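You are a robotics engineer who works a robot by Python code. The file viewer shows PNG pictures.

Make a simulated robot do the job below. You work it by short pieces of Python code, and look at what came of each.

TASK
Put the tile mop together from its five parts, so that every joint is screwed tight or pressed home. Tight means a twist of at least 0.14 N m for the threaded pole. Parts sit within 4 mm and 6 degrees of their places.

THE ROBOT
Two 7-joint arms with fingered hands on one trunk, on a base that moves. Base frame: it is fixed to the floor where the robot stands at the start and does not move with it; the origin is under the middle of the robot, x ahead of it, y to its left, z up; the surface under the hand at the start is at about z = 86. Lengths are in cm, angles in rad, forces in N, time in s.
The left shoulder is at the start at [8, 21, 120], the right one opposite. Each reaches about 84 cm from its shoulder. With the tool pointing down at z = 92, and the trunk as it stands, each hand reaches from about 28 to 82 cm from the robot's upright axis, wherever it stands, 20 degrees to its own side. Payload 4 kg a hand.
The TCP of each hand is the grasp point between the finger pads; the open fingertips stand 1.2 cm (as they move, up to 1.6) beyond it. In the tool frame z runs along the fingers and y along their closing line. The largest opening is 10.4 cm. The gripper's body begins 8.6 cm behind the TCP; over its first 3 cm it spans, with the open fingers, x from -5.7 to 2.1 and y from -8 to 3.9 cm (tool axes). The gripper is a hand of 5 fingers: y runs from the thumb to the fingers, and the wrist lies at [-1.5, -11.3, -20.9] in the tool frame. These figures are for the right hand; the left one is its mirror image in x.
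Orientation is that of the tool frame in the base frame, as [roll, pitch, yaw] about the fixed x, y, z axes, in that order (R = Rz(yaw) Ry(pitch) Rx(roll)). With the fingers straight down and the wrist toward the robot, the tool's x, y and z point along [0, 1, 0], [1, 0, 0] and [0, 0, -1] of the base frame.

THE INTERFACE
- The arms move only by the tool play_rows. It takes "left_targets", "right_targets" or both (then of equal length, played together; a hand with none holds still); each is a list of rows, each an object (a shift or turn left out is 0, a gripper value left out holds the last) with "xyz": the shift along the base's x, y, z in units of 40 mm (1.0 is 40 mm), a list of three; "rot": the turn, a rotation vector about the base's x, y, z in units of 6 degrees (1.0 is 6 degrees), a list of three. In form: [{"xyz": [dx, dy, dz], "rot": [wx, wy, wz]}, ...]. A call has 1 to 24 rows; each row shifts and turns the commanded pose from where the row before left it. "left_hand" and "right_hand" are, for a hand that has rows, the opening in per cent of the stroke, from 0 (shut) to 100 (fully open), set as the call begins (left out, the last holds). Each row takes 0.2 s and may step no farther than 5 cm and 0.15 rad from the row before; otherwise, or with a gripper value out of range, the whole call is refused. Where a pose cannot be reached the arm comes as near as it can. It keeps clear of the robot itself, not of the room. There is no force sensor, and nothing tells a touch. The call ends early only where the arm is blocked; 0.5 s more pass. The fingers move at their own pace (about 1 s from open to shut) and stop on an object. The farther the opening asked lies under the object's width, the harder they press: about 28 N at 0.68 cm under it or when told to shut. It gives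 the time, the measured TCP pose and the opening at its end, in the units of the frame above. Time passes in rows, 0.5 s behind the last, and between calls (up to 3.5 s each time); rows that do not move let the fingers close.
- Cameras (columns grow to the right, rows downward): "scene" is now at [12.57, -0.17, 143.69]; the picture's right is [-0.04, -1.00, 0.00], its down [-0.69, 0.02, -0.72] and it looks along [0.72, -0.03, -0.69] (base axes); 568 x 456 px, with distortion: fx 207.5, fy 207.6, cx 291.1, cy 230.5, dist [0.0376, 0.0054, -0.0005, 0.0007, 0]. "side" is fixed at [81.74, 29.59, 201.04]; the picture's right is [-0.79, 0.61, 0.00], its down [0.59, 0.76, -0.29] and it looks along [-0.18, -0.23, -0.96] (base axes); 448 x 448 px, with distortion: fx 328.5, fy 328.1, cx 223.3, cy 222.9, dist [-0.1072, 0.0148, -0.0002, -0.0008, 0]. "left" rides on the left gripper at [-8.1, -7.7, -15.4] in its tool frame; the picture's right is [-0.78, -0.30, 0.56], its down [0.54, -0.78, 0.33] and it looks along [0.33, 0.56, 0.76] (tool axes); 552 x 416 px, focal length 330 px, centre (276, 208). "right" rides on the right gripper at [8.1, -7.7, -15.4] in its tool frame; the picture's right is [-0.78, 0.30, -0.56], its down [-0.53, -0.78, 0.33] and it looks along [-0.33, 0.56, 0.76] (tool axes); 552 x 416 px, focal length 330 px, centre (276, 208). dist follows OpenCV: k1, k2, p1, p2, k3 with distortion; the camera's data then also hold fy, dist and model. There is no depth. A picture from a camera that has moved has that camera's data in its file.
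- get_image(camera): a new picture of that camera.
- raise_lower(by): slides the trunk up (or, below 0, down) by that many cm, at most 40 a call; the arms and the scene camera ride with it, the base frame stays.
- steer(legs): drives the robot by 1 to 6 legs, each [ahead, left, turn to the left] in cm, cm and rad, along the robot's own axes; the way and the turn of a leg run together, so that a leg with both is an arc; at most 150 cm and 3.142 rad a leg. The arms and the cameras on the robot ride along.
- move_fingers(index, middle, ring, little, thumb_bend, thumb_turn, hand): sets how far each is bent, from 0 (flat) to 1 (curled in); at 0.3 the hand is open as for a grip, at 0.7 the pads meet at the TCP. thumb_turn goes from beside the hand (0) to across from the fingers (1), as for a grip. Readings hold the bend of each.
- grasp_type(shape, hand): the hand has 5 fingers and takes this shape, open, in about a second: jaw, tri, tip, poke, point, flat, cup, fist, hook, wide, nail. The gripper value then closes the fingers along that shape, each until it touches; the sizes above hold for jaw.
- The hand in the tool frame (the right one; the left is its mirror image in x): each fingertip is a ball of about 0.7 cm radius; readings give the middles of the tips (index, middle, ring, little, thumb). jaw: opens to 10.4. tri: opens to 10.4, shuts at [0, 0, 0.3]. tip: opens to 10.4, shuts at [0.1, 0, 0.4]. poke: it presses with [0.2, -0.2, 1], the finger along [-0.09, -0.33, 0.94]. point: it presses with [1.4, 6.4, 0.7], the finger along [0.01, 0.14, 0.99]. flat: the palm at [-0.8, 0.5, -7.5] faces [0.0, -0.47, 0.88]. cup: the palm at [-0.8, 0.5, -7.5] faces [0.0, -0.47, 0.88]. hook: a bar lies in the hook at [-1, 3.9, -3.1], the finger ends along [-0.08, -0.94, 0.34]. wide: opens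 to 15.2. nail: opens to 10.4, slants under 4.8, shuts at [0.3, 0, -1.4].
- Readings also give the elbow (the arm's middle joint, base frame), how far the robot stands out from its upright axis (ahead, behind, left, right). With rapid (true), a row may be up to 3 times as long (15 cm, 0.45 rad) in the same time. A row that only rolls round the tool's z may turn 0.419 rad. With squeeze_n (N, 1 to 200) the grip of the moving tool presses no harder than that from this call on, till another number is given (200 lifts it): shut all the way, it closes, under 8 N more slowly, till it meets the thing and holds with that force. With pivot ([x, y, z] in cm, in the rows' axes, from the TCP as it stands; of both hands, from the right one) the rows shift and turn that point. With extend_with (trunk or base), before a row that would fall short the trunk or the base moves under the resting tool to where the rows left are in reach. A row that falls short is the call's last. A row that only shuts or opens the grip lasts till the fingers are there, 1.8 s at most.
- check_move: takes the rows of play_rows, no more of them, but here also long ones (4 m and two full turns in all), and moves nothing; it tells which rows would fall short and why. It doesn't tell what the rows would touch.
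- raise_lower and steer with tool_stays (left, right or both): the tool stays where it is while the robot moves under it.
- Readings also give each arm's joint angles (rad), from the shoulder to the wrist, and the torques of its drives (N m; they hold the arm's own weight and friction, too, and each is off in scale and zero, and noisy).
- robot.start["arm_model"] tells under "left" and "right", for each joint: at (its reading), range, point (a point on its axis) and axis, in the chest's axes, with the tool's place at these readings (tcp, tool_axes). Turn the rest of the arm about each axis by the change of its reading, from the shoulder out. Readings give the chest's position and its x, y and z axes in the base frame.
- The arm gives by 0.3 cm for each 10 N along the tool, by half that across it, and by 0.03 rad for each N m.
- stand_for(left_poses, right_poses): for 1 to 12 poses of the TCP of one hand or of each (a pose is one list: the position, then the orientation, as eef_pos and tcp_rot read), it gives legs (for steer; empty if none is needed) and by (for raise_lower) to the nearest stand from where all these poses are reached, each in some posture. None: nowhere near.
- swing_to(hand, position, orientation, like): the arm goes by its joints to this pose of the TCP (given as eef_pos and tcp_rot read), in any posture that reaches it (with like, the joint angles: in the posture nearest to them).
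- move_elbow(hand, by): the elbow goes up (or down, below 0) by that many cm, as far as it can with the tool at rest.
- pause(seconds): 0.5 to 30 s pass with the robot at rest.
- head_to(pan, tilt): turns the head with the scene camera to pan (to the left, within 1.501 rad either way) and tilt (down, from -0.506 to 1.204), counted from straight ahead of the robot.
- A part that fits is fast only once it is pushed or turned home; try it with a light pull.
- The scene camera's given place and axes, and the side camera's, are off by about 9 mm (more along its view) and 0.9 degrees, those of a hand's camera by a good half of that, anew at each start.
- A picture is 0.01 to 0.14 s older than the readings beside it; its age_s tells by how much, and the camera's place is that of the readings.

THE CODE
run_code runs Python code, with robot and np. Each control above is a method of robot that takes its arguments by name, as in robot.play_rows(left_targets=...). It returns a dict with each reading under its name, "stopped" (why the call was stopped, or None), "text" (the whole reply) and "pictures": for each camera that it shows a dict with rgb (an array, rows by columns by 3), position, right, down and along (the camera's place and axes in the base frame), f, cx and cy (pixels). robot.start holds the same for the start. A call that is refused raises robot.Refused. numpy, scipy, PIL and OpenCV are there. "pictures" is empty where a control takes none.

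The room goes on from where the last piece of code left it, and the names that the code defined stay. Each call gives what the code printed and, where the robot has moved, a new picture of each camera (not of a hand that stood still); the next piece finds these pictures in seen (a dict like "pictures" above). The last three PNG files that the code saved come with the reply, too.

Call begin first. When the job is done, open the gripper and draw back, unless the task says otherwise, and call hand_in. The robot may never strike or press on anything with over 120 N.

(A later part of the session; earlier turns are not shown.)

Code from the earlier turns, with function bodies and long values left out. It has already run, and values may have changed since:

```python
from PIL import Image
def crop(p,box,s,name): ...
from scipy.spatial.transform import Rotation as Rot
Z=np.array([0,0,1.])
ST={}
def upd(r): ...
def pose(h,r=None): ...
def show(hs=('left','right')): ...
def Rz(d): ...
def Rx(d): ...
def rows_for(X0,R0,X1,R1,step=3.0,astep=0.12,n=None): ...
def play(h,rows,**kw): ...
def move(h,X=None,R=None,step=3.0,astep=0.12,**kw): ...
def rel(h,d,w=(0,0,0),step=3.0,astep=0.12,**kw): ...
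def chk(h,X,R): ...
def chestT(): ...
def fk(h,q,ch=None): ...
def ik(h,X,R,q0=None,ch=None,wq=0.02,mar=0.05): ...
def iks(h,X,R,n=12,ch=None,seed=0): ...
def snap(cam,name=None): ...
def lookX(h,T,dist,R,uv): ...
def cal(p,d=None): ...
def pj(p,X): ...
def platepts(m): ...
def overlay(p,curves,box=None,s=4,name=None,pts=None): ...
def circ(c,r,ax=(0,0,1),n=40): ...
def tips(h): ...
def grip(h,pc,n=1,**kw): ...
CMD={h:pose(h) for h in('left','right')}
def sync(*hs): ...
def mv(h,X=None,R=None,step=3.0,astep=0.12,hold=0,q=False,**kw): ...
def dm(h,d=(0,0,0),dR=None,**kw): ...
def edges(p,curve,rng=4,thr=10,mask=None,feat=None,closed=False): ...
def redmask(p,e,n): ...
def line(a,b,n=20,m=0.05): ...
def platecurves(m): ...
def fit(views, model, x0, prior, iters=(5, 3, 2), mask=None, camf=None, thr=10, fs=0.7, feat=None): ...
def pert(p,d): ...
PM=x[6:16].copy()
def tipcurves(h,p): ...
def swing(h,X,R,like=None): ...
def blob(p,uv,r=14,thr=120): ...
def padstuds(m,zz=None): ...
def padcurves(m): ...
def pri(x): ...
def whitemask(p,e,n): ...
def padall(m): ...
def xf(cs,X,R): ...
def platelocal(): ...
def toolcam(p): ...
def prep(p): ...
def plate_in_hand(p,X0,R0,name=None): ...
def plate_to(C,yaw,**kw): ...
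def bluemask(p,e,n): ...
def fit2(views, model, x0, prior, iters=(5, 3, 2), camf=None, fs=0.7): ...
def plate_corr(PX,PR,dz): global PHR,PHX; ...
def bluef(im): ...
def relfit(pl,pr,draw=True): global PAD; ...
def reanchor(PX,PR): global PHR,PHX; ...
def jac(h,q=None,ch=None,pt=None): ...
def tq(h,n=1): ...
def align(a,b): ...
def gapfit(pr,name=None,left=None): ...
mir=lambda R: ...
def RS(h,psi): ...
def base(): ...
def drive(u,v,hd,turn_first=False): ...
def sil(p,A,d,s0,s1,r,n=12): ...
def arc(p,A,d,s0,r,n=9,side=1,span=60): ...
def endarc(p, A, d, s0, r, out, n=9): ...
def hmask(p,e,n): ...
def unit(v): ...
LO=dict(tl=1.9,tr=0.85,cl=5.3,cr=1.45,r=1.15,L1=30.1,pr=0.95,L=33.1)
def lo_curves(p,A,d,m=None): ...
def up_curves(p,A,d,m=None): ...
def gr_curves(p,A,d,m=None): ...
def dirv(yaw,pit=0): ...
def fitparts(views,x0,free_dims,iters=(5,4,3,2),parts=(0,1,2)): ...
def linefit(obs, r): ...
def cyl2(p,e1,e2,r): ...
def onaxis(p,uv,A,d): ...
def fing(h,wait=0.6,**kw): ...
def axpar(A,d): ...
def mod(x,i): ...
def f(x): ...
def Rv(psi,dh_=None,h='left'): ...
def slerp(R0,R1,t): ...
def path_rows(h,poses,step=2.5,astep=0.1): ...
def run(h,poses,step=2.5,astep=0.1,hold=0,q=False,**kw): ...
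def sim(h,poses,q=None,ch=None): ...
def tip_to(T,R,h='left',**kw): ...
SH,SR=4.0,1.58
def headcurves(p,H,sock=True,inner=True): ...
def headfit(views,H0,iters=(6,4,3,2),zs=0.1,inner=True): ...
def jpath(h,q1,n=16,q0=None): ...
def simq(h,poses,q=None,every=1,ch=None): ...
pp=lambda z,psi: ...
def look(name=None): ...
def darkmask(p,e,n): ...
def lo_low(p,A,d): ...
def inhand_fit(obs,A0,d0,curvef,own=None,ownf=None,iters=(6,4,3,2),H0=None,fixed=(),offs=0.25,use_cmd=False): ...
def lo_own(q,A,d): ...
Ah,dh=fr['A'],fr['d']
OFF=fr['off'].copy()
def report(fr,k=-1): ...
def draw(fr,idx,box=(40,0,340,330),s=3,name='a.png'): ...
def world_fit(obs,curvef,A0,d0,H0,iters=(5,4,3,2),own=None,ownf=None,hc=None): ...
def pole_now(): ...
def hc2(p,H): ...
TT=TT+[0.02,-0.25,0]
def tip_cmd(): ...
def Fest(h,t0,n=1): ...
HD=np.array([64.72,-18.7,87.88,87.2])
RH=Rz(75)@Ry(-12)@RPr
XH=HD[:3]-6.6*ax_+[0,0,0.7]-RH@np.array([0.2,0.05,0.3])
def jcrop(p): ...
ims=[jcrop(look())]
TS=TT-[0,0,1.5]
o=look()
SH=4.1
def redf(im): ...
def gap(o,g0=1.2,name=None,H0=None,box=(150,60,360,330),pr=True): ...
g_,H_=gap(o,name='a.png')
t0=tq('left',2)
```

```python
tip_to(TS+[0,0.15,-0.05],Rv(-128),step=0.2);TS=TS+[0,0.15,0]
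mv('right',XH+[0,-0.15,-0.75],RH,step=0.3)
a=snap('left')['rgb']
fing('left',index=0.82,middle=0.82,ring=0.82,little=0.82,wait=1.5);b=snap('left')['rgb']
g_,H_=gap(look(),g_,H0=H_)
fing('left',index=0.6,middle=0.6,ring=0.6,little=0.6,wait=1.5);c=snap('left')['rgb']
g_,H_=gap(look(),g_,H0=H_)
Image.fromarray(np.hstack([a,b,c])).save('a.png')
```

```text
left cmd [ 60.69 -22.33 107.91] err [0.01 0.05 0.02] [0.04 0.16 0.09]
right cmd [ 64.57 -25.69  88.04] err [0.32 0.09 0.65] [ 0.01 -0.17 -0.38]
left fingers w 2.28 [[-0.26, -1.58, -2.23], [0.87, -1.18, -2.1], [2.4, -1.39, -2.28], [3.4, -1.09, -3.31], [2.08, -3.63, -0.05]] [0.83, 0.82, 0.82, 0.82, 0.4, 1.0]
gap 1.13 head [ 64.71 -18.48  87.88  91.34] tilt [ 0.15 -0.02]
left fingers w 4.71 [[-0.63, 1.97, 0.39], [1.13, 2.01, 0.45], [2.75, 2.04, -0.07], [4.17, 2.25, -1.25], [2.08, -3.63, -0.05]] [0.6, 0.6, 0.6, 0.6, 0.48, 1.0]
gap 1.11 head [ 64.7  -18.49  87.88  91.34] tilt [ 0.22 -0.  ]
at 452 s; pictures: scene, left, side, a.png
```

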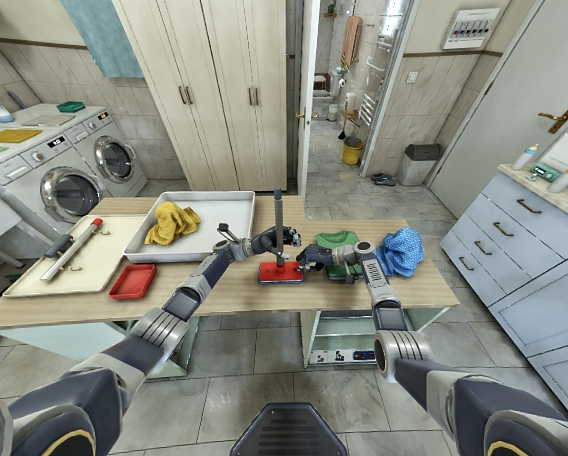

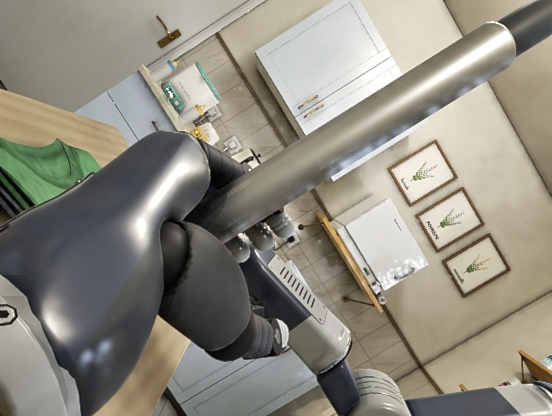

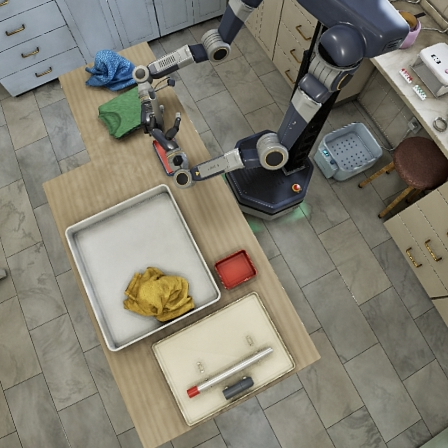

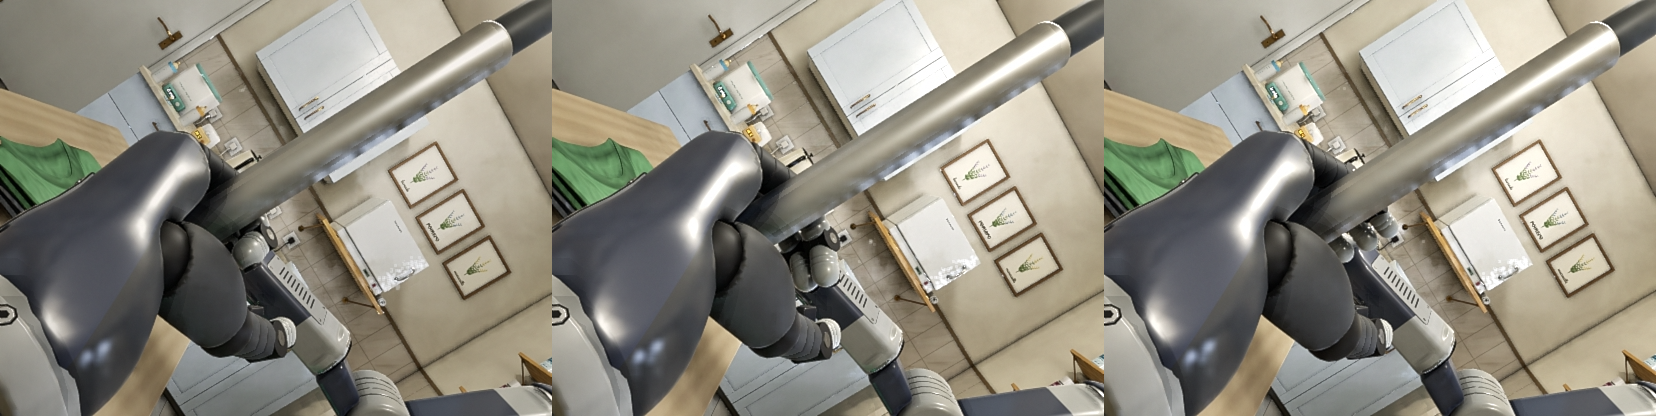

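```python
ZS0=TS[2]-0.05-1.13   # cmd tip height for gap 0, no push
def orbit(psi0,psi1,T0,T1,back=0.0,astep=0.07,hold=0):
    n=max(1,int(np.ceil(abs(np.radians(psi1-psi0))/astep)));ps=[]
    for t in np.linspace(0,1,n+1):
        R=Rv(psi0+(psi1-psi0)*t);ps.append((T0+(T1-T0)*t-R@(Ah+np.array([0,-0.25,0.9])*back),R))
    return run('left',ps,step=2,astep=astep*1.02,hold=hold,q=True)
def stroke(g,p0=-30,p1=-130,pnow=-130,adv=0.12,push=0.15):
    T=np.array([TS[0],TS[1],ZS0+g])
    orbit(pnow,p0,T,T,back=0.8,astep=0.11);orbit(p0,p0,T,T,hold=1)
    fing('left',index=1,middle=1,ring=1,little=1,wait=1.5)
    orbit(p0,p1,T-[0,0,push],T-[0,0,push+adv],hold=1)
    print(ST['r']['left_joint angles'],ST['r']['left_joint torques'])
def loosen():
    upd(robot.move_fingers(hand='left',index=0.68,middle=0.68,ring=0.68,little=0.68));upd(robot.pause(seconds=0.8))
ims=[]
for k in range(2):
    stroke(g_,pnow=-128 if k==0 else -130);gap(look(),g_,H0=H_);ims.append(snap('left')['rgb'])
    loosen();o=look();g_,H_=gap(o,g_,H0=H_);ims.append(o['rgb'])
Image.fromarray(np.vstack([np.hstack(ims[:2]),np.hstack(ims[2:])])).save('a.png')
```

```text
left fingers w 1.82 [[-0.36, -1.87, -1.68], [1.01, -1.58, -4.81], [2.42, -1.89, -5.35], [3.31, -1.93, -5.18], [2.08, -3.63, -0.05]] [0.82, 0.94, 0.95, 0.92, 0.39, 1.0]
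[0.272, 0.791, -0.871, 0.583, -0.63, 1.52, 2.84] [1.89, 11.7, 1.98, 2.81, 0.99, -0.46, 0.02]
gap 1.01 head [ 64.57 -18.42  87.88  92.41] tilt [ 0.32 -0.26]
gap 1.01 head [ 64.54 -18.46  87.88  92.38] tilt [ 0.21 -0.21]
left fingers w 2.59 [[-0.55, -0.87, -0.97], [1.0, -1.56, -4.84], [2.36, -2.15, -4.91], [3.32, -1.71, -5.76], [2.33, -3.52, -0.09]] [0.78, 0.95, 0.93, 0.94, 0.51, 1.0]
[0.262, 0.806, -0.888, 0.548, -0.59, 1.541, 2.801] [0.44, 11.79, 1.42, 2.72, 0.72, -0.21, 0.39]
gap 0.90 head [ 64.7  -18.52  87.88  91.22] tilt [ 1.36 -0.86]
gap 0.90 head [ 64.71 -18.48  87.88  90.88] tilt [ 0.18 -0.15]
at 484 s; pictures: scene, left, side, a.png
```

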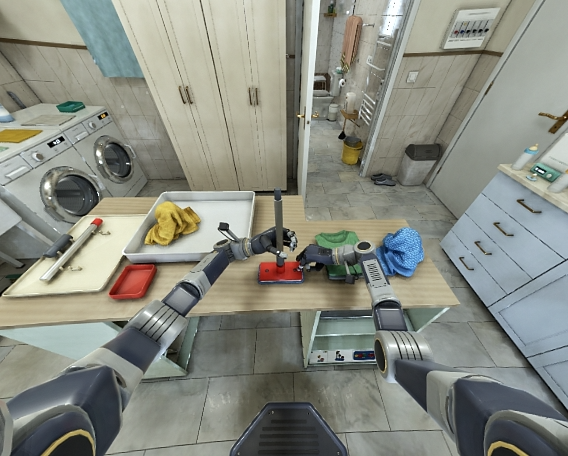

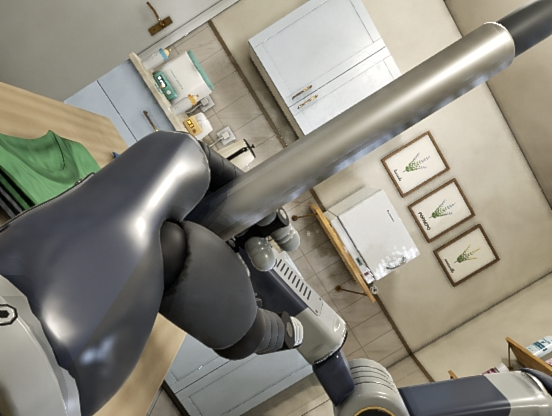

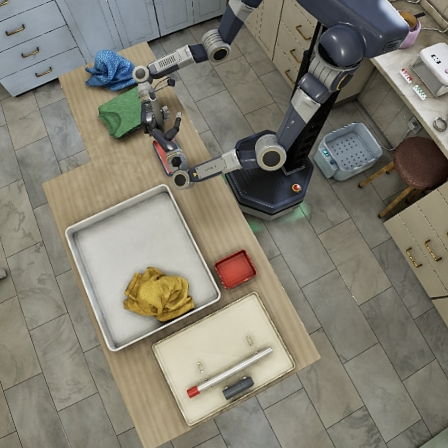

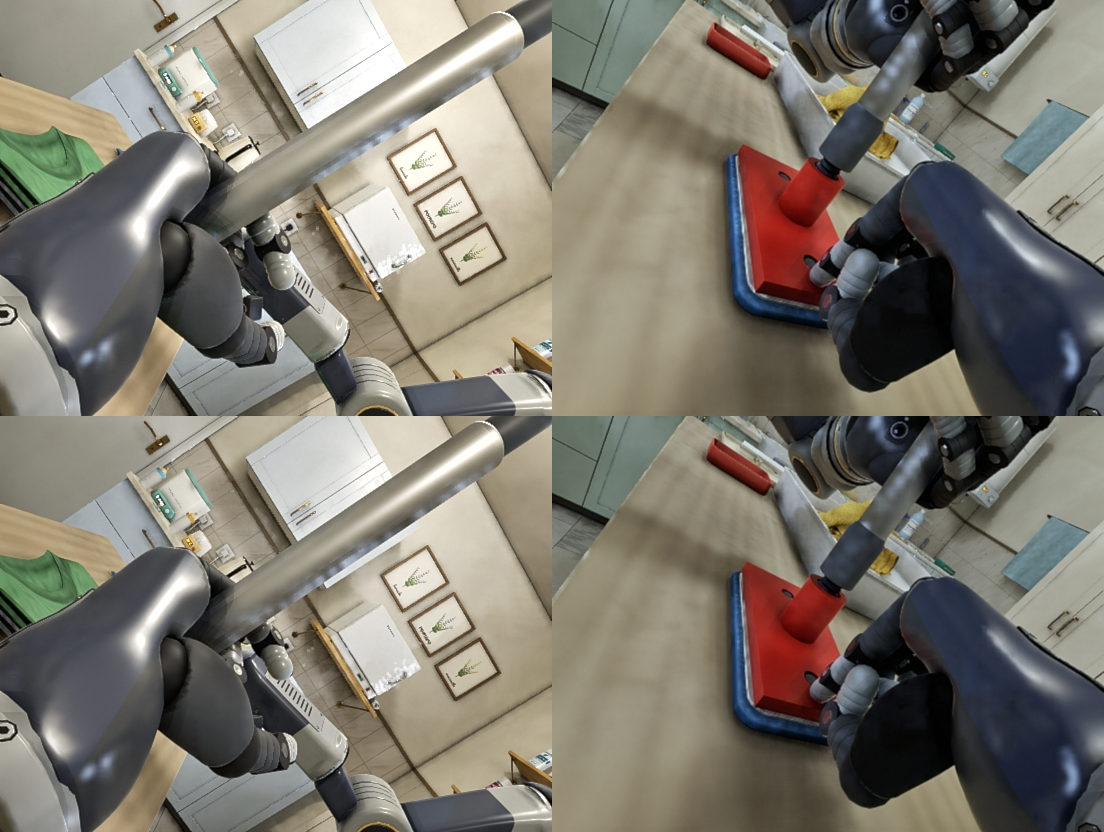

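```python
def stroke(g,p0=-30,p1=-130,pnow=-130,adv=0.11,push=0.12):
    T=np.array([TS[0],TS[1],ZS0+g])
    orbit(pnow,p0,T,T,back=0.8,astep=0.11);orbit(p0,p0,T,T,hold=1)
    fing('left',index=1,middle=1,ring=1,little=1,wait=2.5)
    gap(look(),g,H0=H_)
    orbit(p0,p1,T-[0,0,push],T-[0,0,push+adv],hold=1)
    print(ST['r']['left_bend'],ST['r']['left_joint torques'])
for k in range(3):
    stroke(g_);gap(look(),g_,H0=H_)
    loosen();o=look();g_,H_=gap(o,g_,H0=H_);print('--')
```

```text
left fingers w 1.64 [[-0.45, -1.62, -1.32], [0.99, -1.09, -5.37], [2.34, -1.31, -5.97], [3.46, -1.31, -6.29], [1.31, -3.76, 0.21]] [0.8, 0.98, 0.98, 0.97, 0.49, 1.0]
gap 0.95 head [ 64.4  -18.46  87.88  92.11] tilt [ 0.17 -0.24]
[0.8, 0.98, 0.98, 0.97, 0.5, 1.0] [2.75, 13.73, 3.03, 2.55, 1.81, 0.39, 0.03]
gap 0.82 head [ 64.49 -18.35  87.88  92.  ] tilt [ 0.28 -0.38]
gap 0.82 head [ 64.56 -18.38  87.88  91.94] tilt [ 0.28 -0.36]
--
left fingers w 1.79 [[-0.41, -1.17, -0.81], [0.88, -1.05, -5.47], [2.6, -1.32, -6.13], [3.46, -1.33, -6.25], [1.05, -3.86, 0.16]] [0.78, 0.98, 0.99, 0.97, 0.55, 1.0]
gap 0.82 head [ 64.65 -18.52  87.88  91.36] tilt [ 0.14 -0.04]
[0.78, 0.98, 0.99, 0.98, 0.58, 1.0] [0.88, 11.88, 2.13, 2.82, 1.05, -0.03, 0.01]
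gap 0.72 head [ 64.93 -18.27  87.88  90.61] tilt [ 0.28 -0.19]
gap 0.71 head [ 64.9  -18.28  87.88  90.64] tilt [ 0.15 -0.27]
--
left cmd [ 68.5  -21.3  107.32] err [0.06 0.12 0.53] [-0.14  0.07 -0.33]
left cmd [ 68.99 -21.83 107.49] err [0.09 0.16 0.56] [ 0.08  0.22 -0.36]
left fingers w 1.65 [[-0.51, -1.23, -0.84], [0.98, -0.99, -5.51], [2.46, -1.31, -6.07], [3.5, -1.39, -6.24], [0.56, -3.88, 0.3]] [0.78, 0.98, 0.99, 0.97, 0.51, 1.0]
gap 0.71 head [ 64.75 -18.4   87.88  90.79] tilt [ 0.15 -0.1 ]
left cmd [ 60.56 -22.19 107.26] err [ 0.08 -0.02  0.55] [ 0.84  0.25 -0.48]
[0.78, 0.98, 0.99, 0.98, 0.52, 1.0] [1.3, 12.92, 2.21, 2.92, 1.41, -0.07, 0.06]
gap 0.58 head [ 64.86 -18.33  87.88  89.95] tilt [ 0.5  -0.25]
gap 0.60 head [ 64.87 -18.4   87.88  90.18] tilt [ 0.03 -0.15]
--
at 535 s; pictures: scene, side
```

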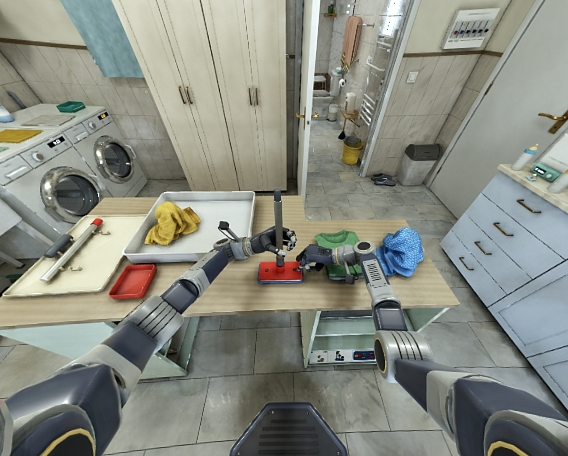

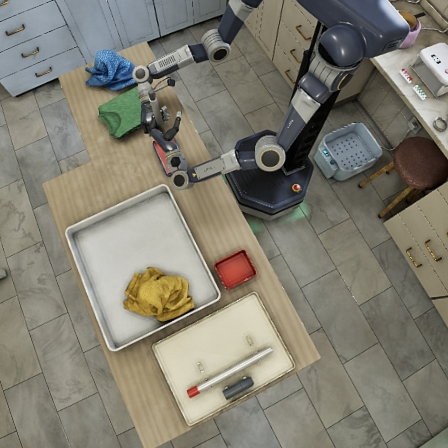

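```python
X,R=pose('left');print(X-CMD['left'][0],np.degrees(Rot.from_matrix(R@CMD['left'][1].T).as_rotvec()));show();tips('left')
t0=tq('left',2);dm('left',[0,0,-0.5],step=0.25,hold=1);print(Fest('left',t0,2));dm('left',[0,0,0.5],step=0.25,hold=1)
o=look();a=snap('left');Image.fromarray(np.hstack([o['rgb'],a['rgb']])).resize((1656,624),Image.BICUBIC).save('a.png')
```

```text
[0.31 0.16 0.61] [ 0.22  0.15 -0.49]
left pos [ 60.87 -22.03 107.87] x [-0.08 -0.29 -0.95] y [ 0.77 -0.63  0.12] z [-0.64 -0.72  0.28] w 3.59 
   q [0.281, 0.833, -0.991, 0.541, -0.503, 1.531, 2.8] tq [0.1, 13.01, 2.0, 4.3, 1.29, 0.57, -0.02] elb [ 37.83   6.97 108.86] bend [0.67, 0.76, 0.77, 0.77, 0.56, 1.0]
right pos [ 64.71 -25.69  88.69] x [-0.97  0.23  0.08] y [0.24 0.82 0.52] z [ 0.05  0.53 -0.85] w 0.03 
   q [0.119, 0.625, -0.099, 0.749, 1.285, -1.372, -1.625] tq [0.23, 8.32, -0.42, 2.14, -0.76, 0.21, -0.19] elb [ 32.67 -44.6  104.58] bend [0.68, 0.93, 0.95, 0.96, 1.0, 1.0]
t 534.8 chest [  9.25 -20.94 129.94] hd -0.015999999999999986
left fingers w 3.59 [[-0.61, 1.0, 0.41], [1.01, 0.02, -0.92], [2.58, -0.29, -1.56], [3.82, -0.15, -2.48], [0.4, -4.04, 0.29]] [0.67, 0.76, 0.77, 0.77, 0.56, 1.0]
left cmd [ 60.56 -22.19 106.76] err [ 0.37 -0.05  0.53] [ 0.2   0.08 -0.48]
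[ 0.13 -0.15 -0.3 ]
left cmd [ 60.56 -22.19 107.26] err [ 0.16 -0.05  0.45] [ 0.11  0.18 -0.61]
at 537 s; pictures: scene, side, a.png
```

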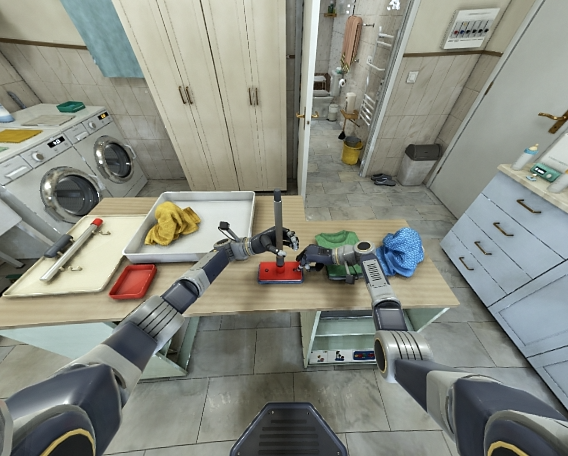

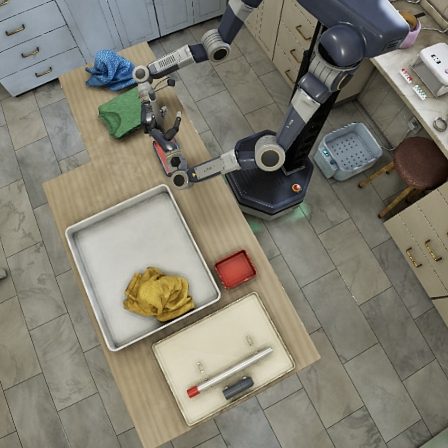

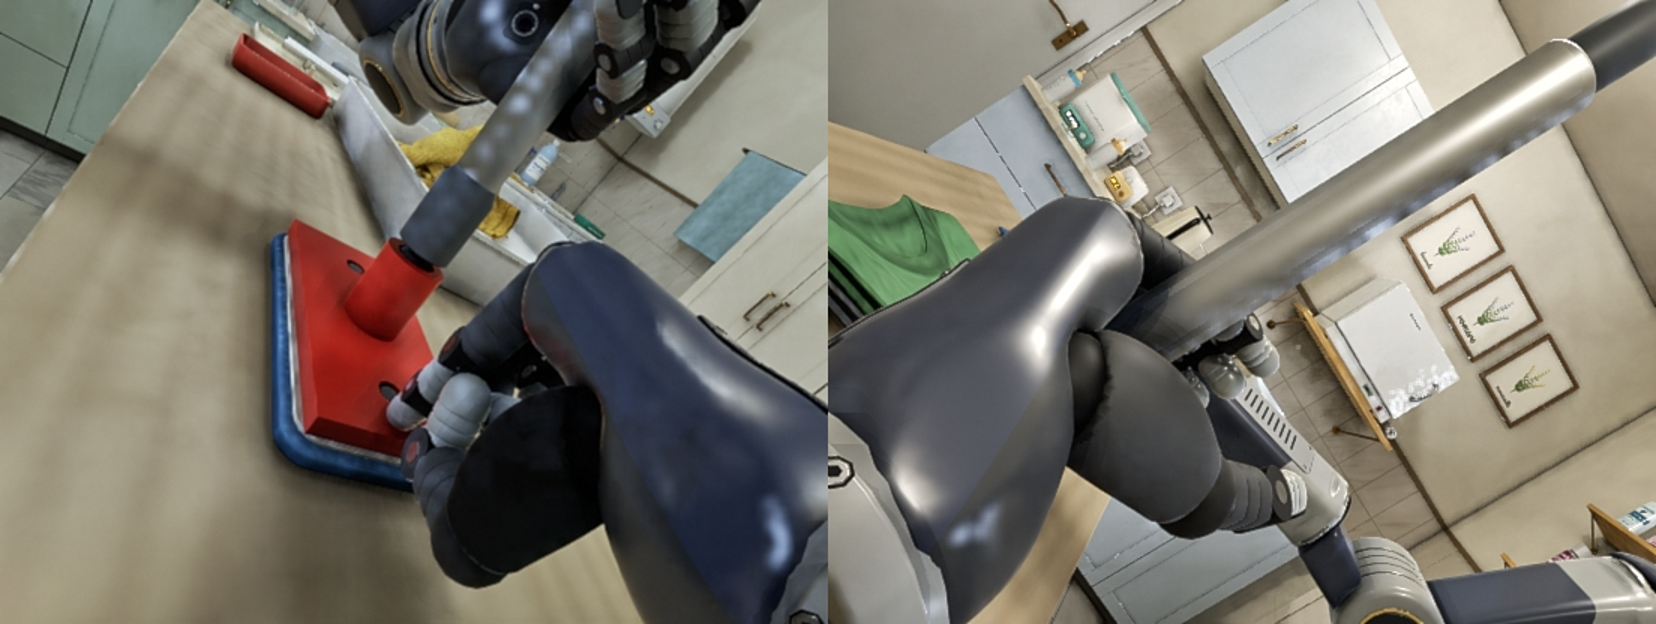

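```python
def resync(h,a=0.7):
    X,R=pose(h);Xc,Rc_=CMD[h];CMD[h]=(Xc+a*(X-Xc),slerp(Rc_,R,a))
def stroke(g,p0=-30,p1=-130,pnow=-130,adv=0.11,push=0.1,turn=True):
    T=np.array([TS[0],TS[1],ZS0+g]);resync('left')
    orbit(pnow,p0,T,T,back=0.8,astep=0.11);resync('left',0.5);orbit(p0,p0,T,T,hold=1)
    fing('left',index=1,middle=1,ring=1,little=1,wait=2.5)
    gap(look(),g,H0=H_)
    if turn:
        orbit(p0,p1,T-[0,0,push],T-[0,0,push+adv],hold=1)
        print(ST['r']['left_bend'],ST['r']['left_joint torques'])
def loosen():
    upd(robot.move_fingers(hand='left',index=0.68,middle=0.68,ring=0.68,little=0.68));upd(robot.pause(seconds=1.5))
for k in range(4):
    stroke(g_);gap(look(),g_-.1,H0=H_)
    loosen();o=look();g_,H_=gap(o,g_-.1,H0=H_,name='a.png');print('--')
```

```text
left fingers w 1.45 [[-0.37, -1.53, -1.2], [0.97, -0.92, -5.54], [2.44, -1.26, -6.02], [3.47, -1.31, -6.31], [0.4, -4.04, 0.29]] [0.8, 0.98, 0.98, 0.97, 0.51, 1.0]
gap 0.62 head [ 64.62 -18.42  87.88  91.83] tilt [ 0.06 -0.17]
[0.79, 0.98, 0.99, 0.98, 0.52, 1.0] [1.42, 11.82, 1.86, 1.71, 1.03, -0.19, -0.02]
gap 0.51 head [ 64.64 -18.36  87.88  92.25] tilt [ 0.18 -0.36]
gap 0.50 head [ 64.62 -18.37  87.88  92.27] tilt [ 0.08 -0.33]
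--
left fingers w 1.6 [[-0.53, -1.29, -0.86], [1.09, -1.05, -5.46], [2.46, -1.25, -6.11], [3.54, -1.32, -6.38], [0.29, -4.0, 0.26]] [0.78, 0.99, 0.99, 0.98, 0.53, 1.0]
gap 0.49 head [ 64.57 -18.43  87.88  92.33] tilt [ 0.17 -0.26]
[0.78, 0.99, 0.99, 0.98, 0.53, 1.0] [0.92, 12.41, 1.92, 1.67, 1.02, -0.39, 0.0]
gap 0.38 head [ 64.8  -18.38  87.88  91.16] tilt [ 0.66 -0.3 ]
gap 0.38 head [ 64.78 -18.39  87.88  91.08] tilt [ 0.19 -0.24]
--
left fingers w 1.45 [[-0.49, -1.63, -1.21], [0.89, -1.08, -5.46], [2.35, -1.27, -5.89], [3.44, -1.34, -6.48], [0.29, -4.0, 0.26]] [0.8, 0.98, 0.98, 0.98, 0.52, 1.0]
gap 0.40 head [ 64.54 -18.36  87.88  92.62] tilt [ 0.19 -0.26]
[0.79, 0.98, 0.99, 0.98, 0.52, 1.0] [1.17, 12.37, 2.64, 1.78, 1.21, -0.04, -0.05]
gap 0.27 head [ 64.6  -18.32  87.88  92.44] tilt [ 0.3  -0.21]
gap 0.27 head [ 64.57 -18.34  87.88  92.58] tilt [0.15 0.01]
--
left fingers w 1.61 [[-0.41, -1.21, -0.95], [0.93, -1.02, -5.55], [2.46, -1.29, -6.15], [3.52, -1.43, -6.31], [0.29, -4.0, 0.26]] [0.78, 0.98, 0.99, 0.97, 0.53, 1.0]
gap 0.29 head [ 64.56 -18.38  87.88  93.1 ] tilt [ 0.18 -0.17]
[0.78, 0.98, 0.99, 0.98, 0.52, 1.0] [1.57, 12.22, 2.08, 0.93, 0.9, -0.36, -0.2]
gap 0.14 head [ 64.67 -18.33  87.88  91.92] tilt [ 0.45 -0.12]
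gap 0.14 head [ 64.66 -18.37  87.88  91.81] tilt [0.38 0.15]
--
at 609 s; pictures: scene, left, side, a.png
```

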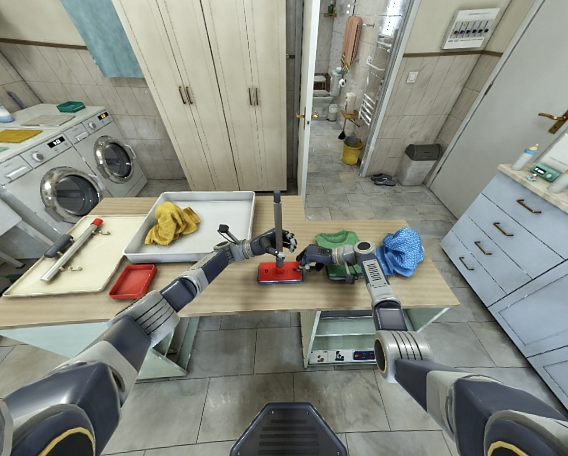

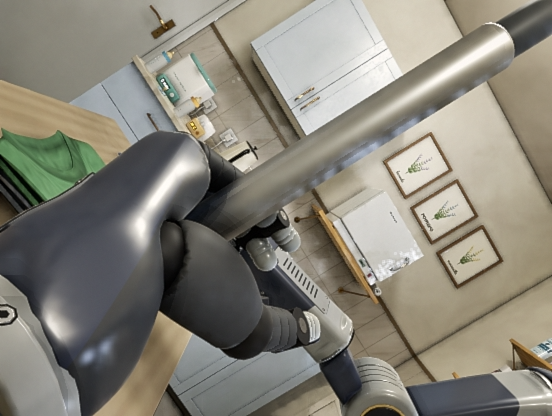

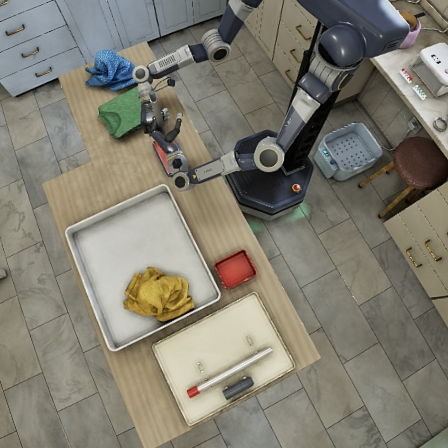

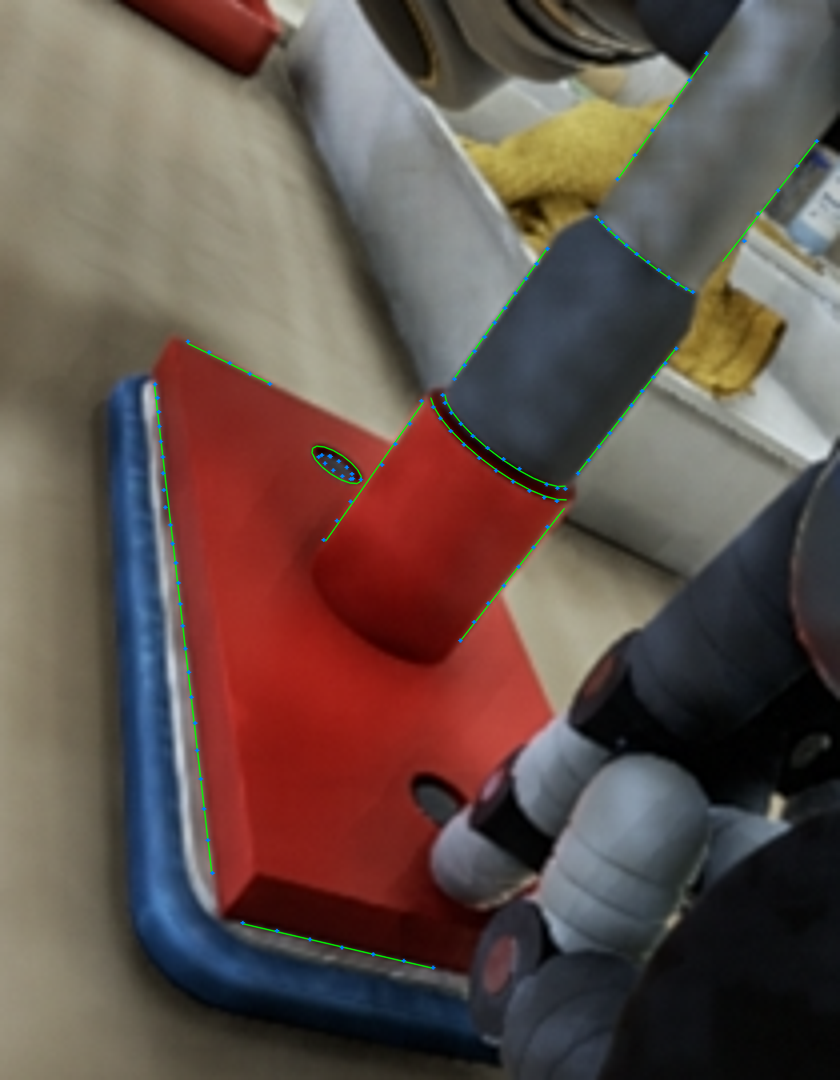

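```python
def wrench(h,t0,t1):
    J=jac(h);w=np.array([1/.5,1/.5,1/.3,1/.3,1/.1,1/.1,1/.05])
    return np.linalg.lstsq(J[:3].T*w[:,None],(t1-t0)*w,rcond=None)[0]
def tq2(n=2):
    o=[]
    for i in range(n):
        upd(robot.pause(seconds=0.5));o.append([ST['r']['left_joint torques'],ST['r']['right_joint torques']])
    return np.mean(o,0)
def steps(g,psis,push=0.1):
    global g_,H_
    T=np.array([TS[0],TS[1],ZS0+g-push]);b=tq2(2)
    for a0,a1 in zip(psis[:-1],psis[1:]):
        T1=T-[0,0,min(max(g_,0),abs(a1-a0)/360*.4)];orbit(a0,a1,T,T1,astep=0.05);T=T1
        t=tq2(1);y0=H_[3];g_,H_=gap(look(),g_,H0=H_,pr=False)
        print(a1,'gap %.2f yaw %.1f'%(g_,H_[3]),H_[:2],'Fr',wrench('right',b[1],t[1]),'tl',t[0])
        if H_[3]<y0-3: return a1
    return a1
stroke(g_,turn=False)
pn=steps(g_,[-30,-50,-70,-85,-100,-115,-130])
```

```text
left fingers w 2.23 [[-0.45, -1.98, -2.62], [0.94, -1.15, -5.51], [2.47, -1.21, -6.1], [3.5, -1.33, -6.31], [0.29, -4.0, 0.26]] [0.86, 0.98, 0.99, 0.97, 0.4, 1.0]
gap 0.17 head [ 64.53 -18.41  87.88  92.61] tilt [ 0.35 -0.2 ]
-50 gap 0.15 yaw 92.4 [ 64.6  -18.36] Fr [-0.84 -0.63  0.29] tl [ 0.11  8.04  0.18  6.08 -0.29  0.86  0.01]
-70 gap 0.10 yaw 92.2 [ 64.62 -18.37] Fr [-0.73 -0.87  0.1 ] tl [1.21 7.94 1.48 7.8  0.53 1.61 0.04]
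-85 gap 0.08 yaw 91.8 [ 64.69 -18.36] Fr [-1.33 -0.94  0.49] tl [ 0.44  7.69  1.66  5.78  0.63  0.88 -0.05]
-100 gap 0.06 yaw 91.6 [ 64.72 -18.33] Fr [-1.16 -1.09  0.18] tl [1.39 9.93 3.96 6.23 1.53 0.9  0.  ]
-115 gap 0.07 yaw 91.2 [ 64.83 -18.4 ] Fr [-0.96 -0.85 -0.12] tl [-0.3  12.66  4.14  6.92  2.18  1.41  0.12]
-130 gap -0.05 yaw 91.2 [ 64.81 -18.48] Fr [-0.76 -0.52 -0.8 ] tl [ 0.13 15.98  4.5   5.8   2.89  1.49  0.16]
at 634 s; pictures: scene, left, side
```

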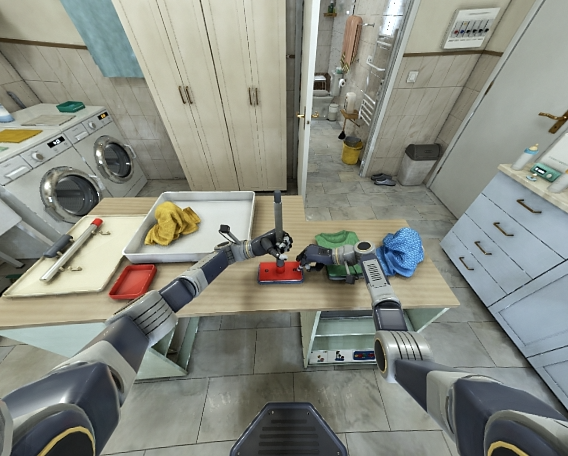

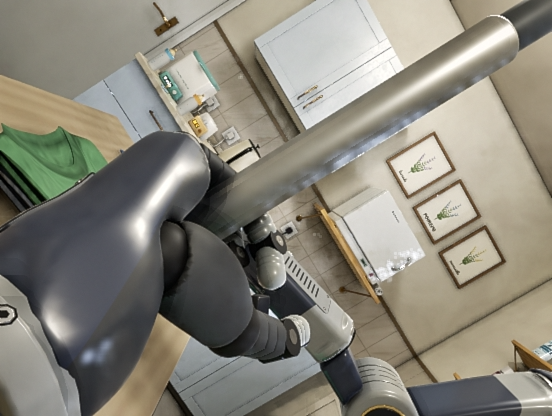

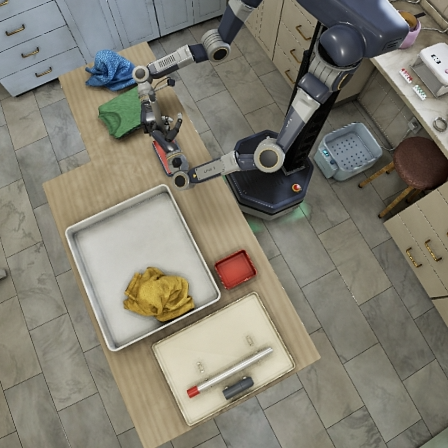

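```python
loosen();o=look();g_,H_=gap(o,0.04,H0=H_,name='a.png')
g_=max(g_,0.02)
stroke(g_,turn=False)
pn=steps(g_,[-30,-45,-60,-72,-84,-96,-108,-120],push=0.2)
crop(look(),(215,110,335,240),7,'b.png')
```

```text
gap 0.06 head [ 64.63 -18.48  87.88  92.5 ] tilt [ 0.25 -0.08]
left fingers w 2.27 [[0.02, -1.99, -2.69], [0.89, -1.14, -5.49], [2.4, -1.31, -6.01], [3.54, -1.36, -6.2], [1.56, -3.74, 0.1]] [0.86, 0.98, 0.98, 0.97, 0.4, 1.0]
gap 0.05 head [ 64.41 -18.42  87.88  93.1 ] tilt [ 0.24 -0.23]
-45 gap 0.01 yaw 93.0 [ 64.41 -18.43] Fr [-1.05 -0.54  0.61] tl [ 0.3   6.28  0.08  3.94 -0.13  0.19  0.01]
-60 gap -0.01 yaw 92.9 [ 64.38 -18.4 ] Fr [ 0.14 -0.35 -0.15] tl [0.96 5.38 0.32 4.69 0.02 0.82 0.01]
-72 gap -0.03 yaw 92.7 [ 64.39 -18.4 ] Fr [-0.4  -0.52  0.24] tl [ 0.83  5.53  0.44  3.78  0.1   0.31 -0.04]
-84 gap -0.05 yaw 92.4 [ 64.39 -18.41] Fr [-0.23 -0.58  0.43] tl [ 0.79  6.35  0.83  3.21  0.13  0.27 -0.09]
-96 gap -0.05 yaw 92.1 [ 64.43 -18.39] Fr [-0.04 -0.77  0.24] tl [1.41 9.2  3.19 4.84 1.08 0.72 0.07]
-108 gap -0.02 yaw 91.7 [ 64.63 -18.31] Fr [-0.37 -0.94  0.23] tl [ 1.46 10.08  3.42  2.59  1.19  0.21 -0.01]
-120 gap -0.02 yaw 91.2 [ 64.7  -18.29] Fr [-0.4  -1.33  0.32] tl [ 0.97 11.14  2.44  2.21  1.02  0.15  0.06]
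at 661 s; pictures: scene, left, side, a.png, b.png
```

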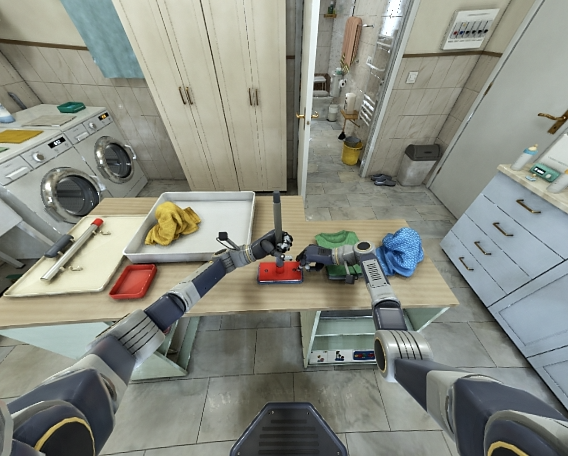

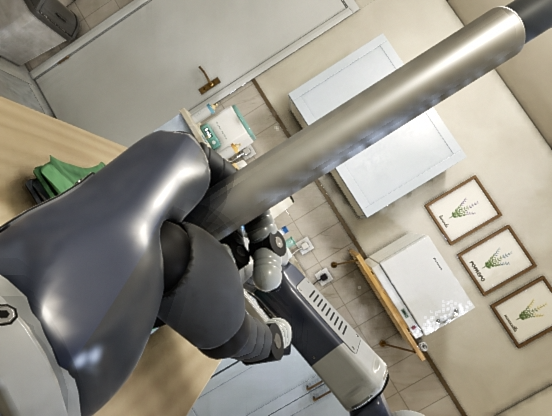

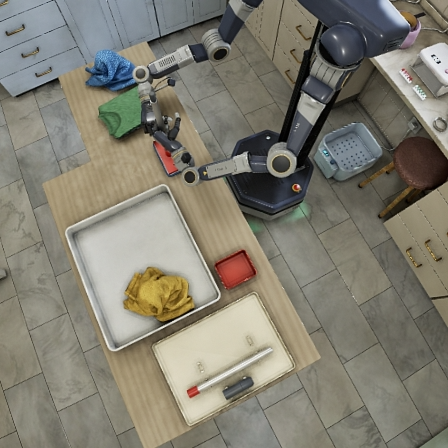

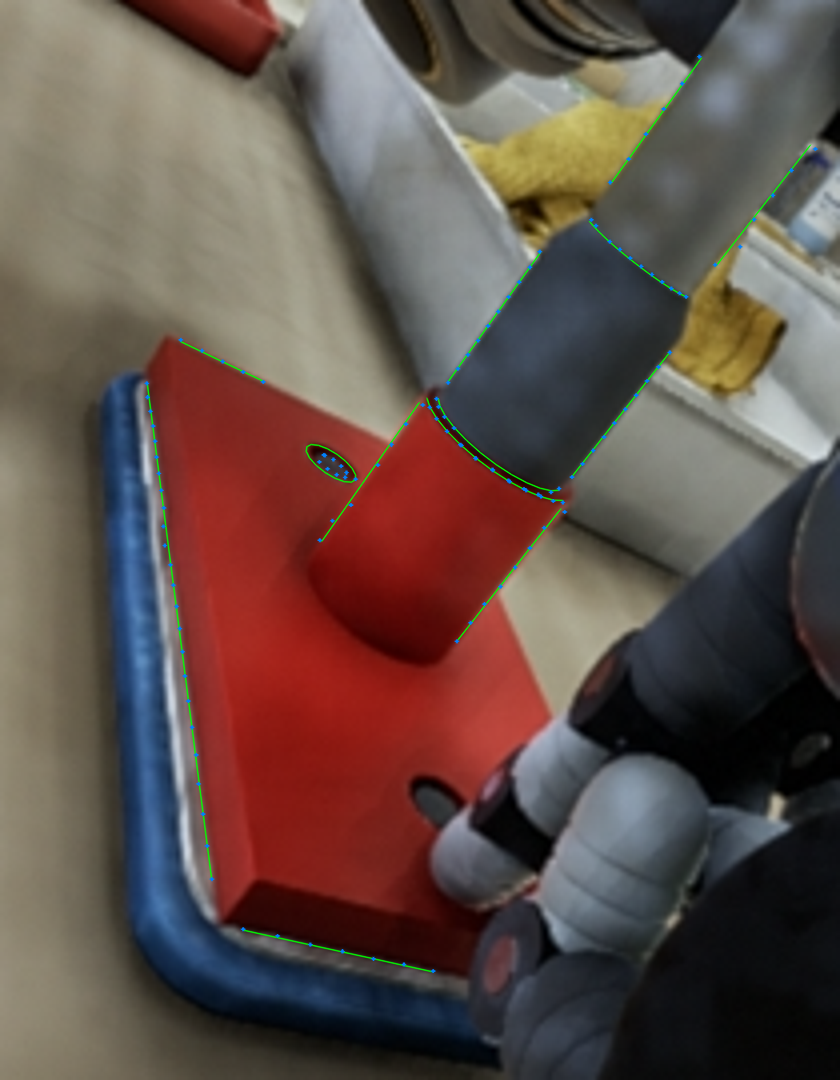

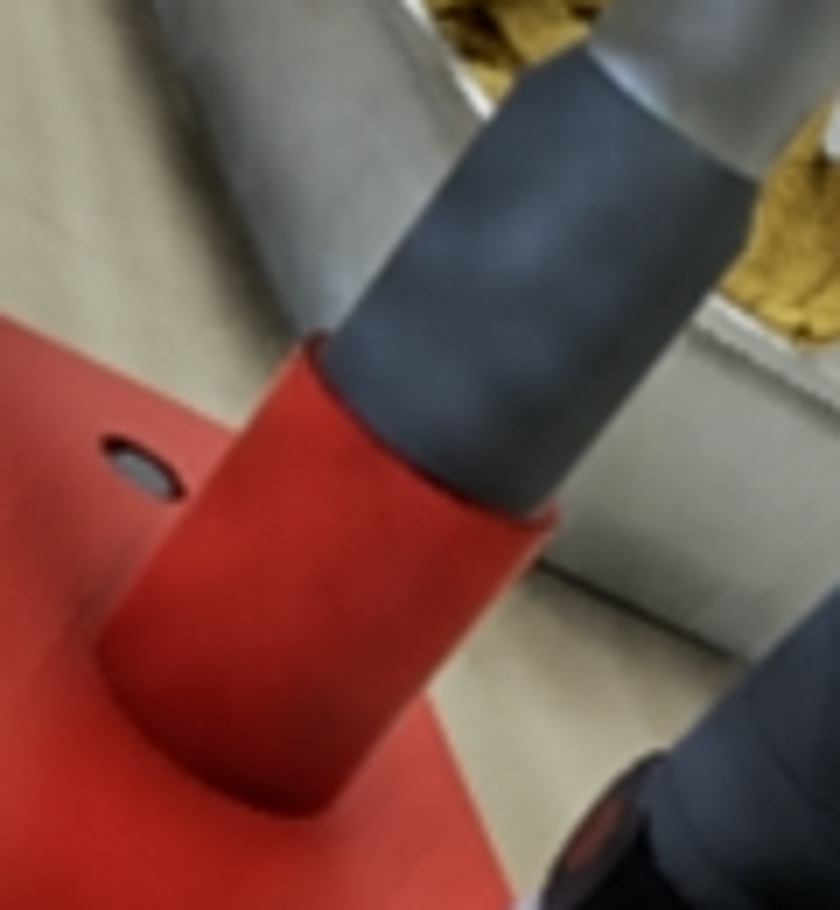

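```python
loosen();g_=0.0
stroke(g_,pnow=-120,turn=False)
dm('right',[0,0,1.4],step=0.4,hold=1)
g_,H_=gap(look(),0,H0=H_)
T=np.array([TS[0],TS[1],ZS0])
a0=-30
for a1 in(-34,-38,-44,-50):
    orbit(a0,a1,T,T,astep=0.04,hold=1);a0=a1;y0=H_[3]
    o=look();g_,H_=gap(o,0,H0=H_,name='a.png')
    if H_[3]<86: break
print(a0)
```

```text
left fingers w 1.81 [[-0.23, -2.34, -1.84], [0.86, -1.21, -5.3], [2.42, -1.53, -5.81], [3.46, -1.4, -6.23], [2.33, -3.63, -0.08]] [0.83, 0.97, 0.97, 0.97, 0.4, 1.0]
gap -0.01 head [ 64.36 -18.53  87.88  94.16] tilt [0.25 0.04]
right cmd [ 64.57 -25.69  89.44] err [-0.11 -0.04  0.13] [-0.28  0.13 -0.35]
gap 0.01 head [ 64.29 -18.54  87.88  93.45] tilt [-0.43  0.6 ]
gap 0.02 head [ 64.29 -18.56  87.88  93.32] tilt [-0.87  0.74]
gap 0.02 head [ 64.32 -18.64  87.88  92.36] tilt [-0.77  0.9 ]
gap 0.04 head [ 64.1  -18.72  87.88  88.05] tilt [-0.43  0.63]
gap 0.02 head [ 64.28 -18.53  87.88  82.53] tilt [-0.8   0.98]
-50
at 678 s; pictures: scene, right, left, side, a.png
```

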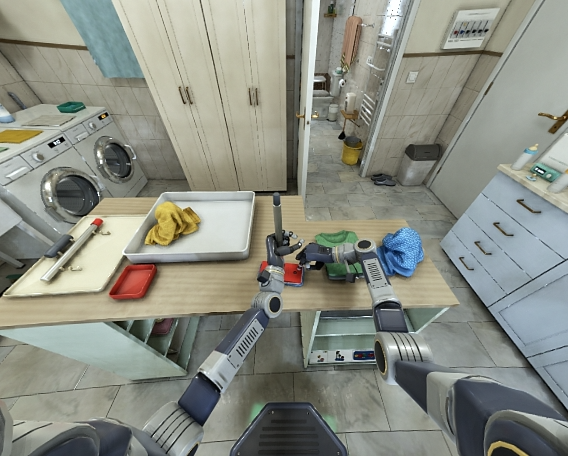

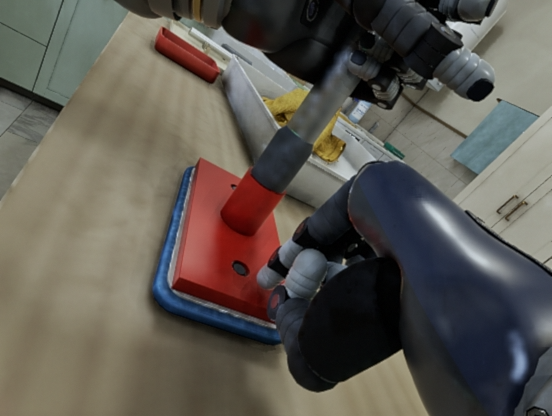

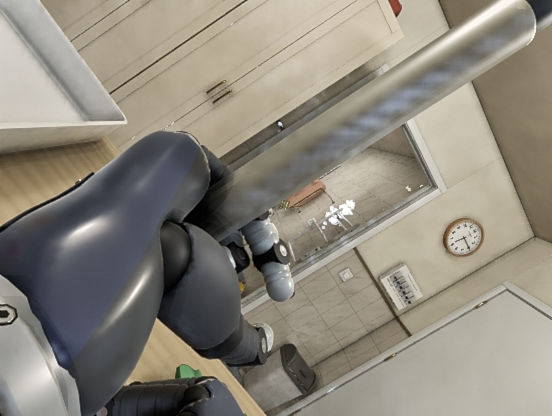

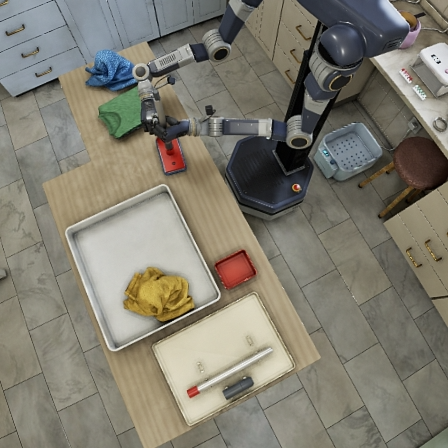

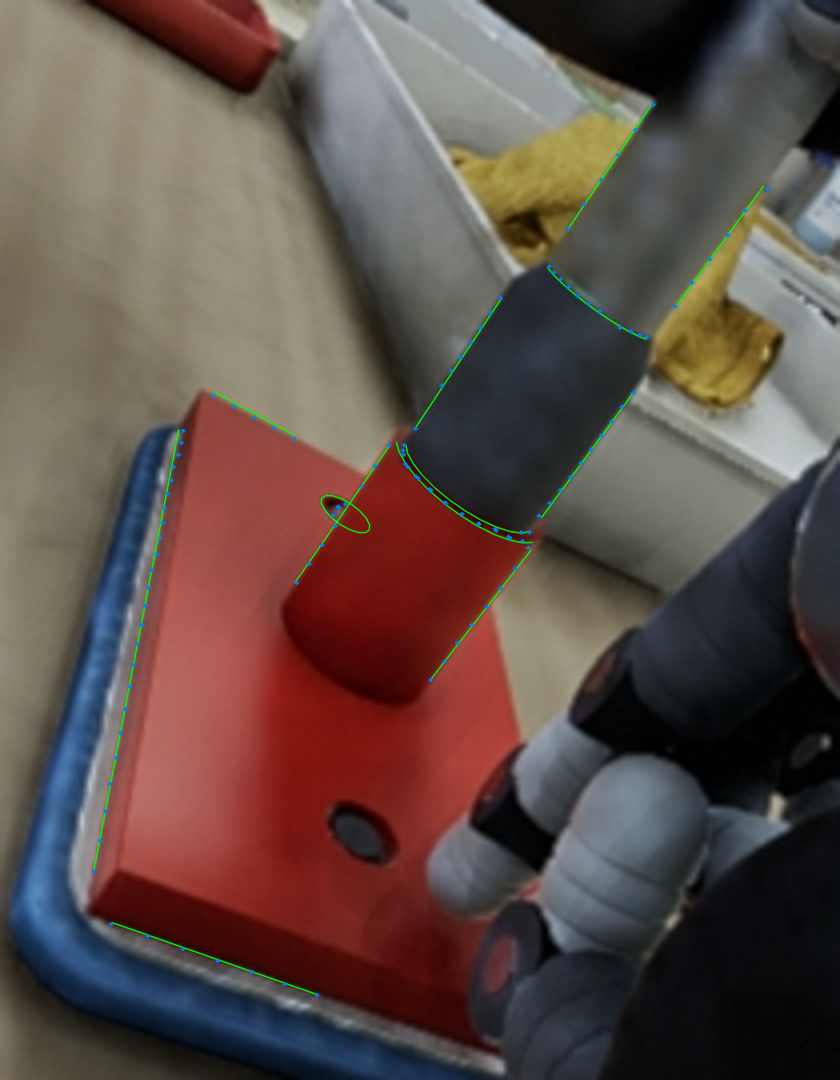

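```python
loosen();g_,H_=gap(look(),0,H0=H_)
ax_=Rz(H_[3])[:,0];XH=H_[:3]-6.5*ax_+[0,0,0.7]-RH@np.array([0.2,0.2,0.3]);resync('right')
mv('right',XH+[0,0,0.8],RH,step=0.5);mv('right',XH+[0,0,-0.9],RH,step=0.3,hold=1)
g_,H_=gap(look(),0,H0=H_)
upd(robot.grasp_type(shape='jaw',hand='left'));upd(robot.pause(seconds=1.5));tips('left');resync('left')
AX=np.array([H_[0],H_[1],0])-OFF*[1,1,0]+[0.1,-0.1,0];print(AX,TS)
def side_pose(psi,z,zt=0.25,h='left',ax=None):
    R=RS(h,psi);return (AX if ax is None else ax)+[0,0,z]-R@np.array([0,0,zt]),R
X,R=CMD['left'];mv('left',X-R[:,2]*9.5+R[:,1]*0.6,R,step=1.5)
mv('left',*side_pose(-45,106.5,4.5),step=1.5)
upd(robot.grasp_type(shape='tri',hand='left'));upd(robot.pause(seconds=1.0));tips('left')
mv('left',*side_pose(-45,106.5),step=1,left_hand=55,hold=3);tips('left');show(['left'])
```

```text
gap 0.01 head [ 64.42 -18.75  87.88  82.41] tilt [0.29 0.08]
right cmd [ 63.69 -25.56  89.51] err [-0.13  0.05 -0.01] [ 0.06 -0.19  0.01]
right cmd [ 63.69 -25.56  87.81] err [-0.09 -0.14  0.91] [ 0.66 -0.62 -0.04]
gap -0.01 head [ 64.49 -18.6   87.88  82.39] tilt [0.24 0.2 ]
left jaw w 10.24 [[-0.66, 5.72, 0.31], [1.09, 5.89, 0.35], [2.82, 5.9, 0.04], [4.29, 5.71, -1.93], [0.02, -5.84, 0.19]] [0.31, 0.3, 0.3, 0.3, 0.3, 0.97]
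[ 64.33 -18.7    0.  ] [ 64.63 -18.47  91.24]
left cmd [ 62.27 -15.71 104.28] err [-0.23 -0.02 -0.16] [-0.1  -0.02  0.02]
left cmd [ 61.14 -15.51 106.5 ] err [0.11 0.16 0.05] [-0.17 -0.14 -0.38]
left tri w 10.16 [[-0.93, 5.74, 0.3], [0.95, 5.9, 0.39], [2.49, -0.66, -5.47], [3.65, -0.97, -6.07], [0.06, -5.96, 0.24]] [0.31, 0.3, 0.95, 0.96, 0.3, 0.97]
left cmd [ 64.15 -18.52 106.5 ] err [-0.17 -0.04 -0.06] [-0.03 -0.16 -0.38]
left tri w 5.77 [[-0.88, 3.48, 0.35], [0.88, 3.56, 0.4], [2.5, -0.67, -5.64], [3.68, -0.88, -6.1], [0.03, -3.72, 0.33]] [0.48, 0.48, 0.95, 0.96, 0.47, 1.0]
left pos [ 63.98 -18.55 106.44] x [ 0. -0. -1.] y [0.71 0.7  0.  ] z [ 0.7  -0.71  0.  ] w 5.77 
   q [1.162, -0.326, -1.293, 1.702, 0.3, -0.042, 0.96] tq [0.01, -0.83, -2.15, 6.53, 0.16, 0.91, 0.03] elb [ 11.41  -8.65 101.91] bend [0.48, 0.48, 0.95, 0.96, 0.47, 1.0]
t 693.8 chest [  8.93 -21.03 130.01] hd -0.015999999999999986
at 694 s; pictures: scene, right, left, side
```

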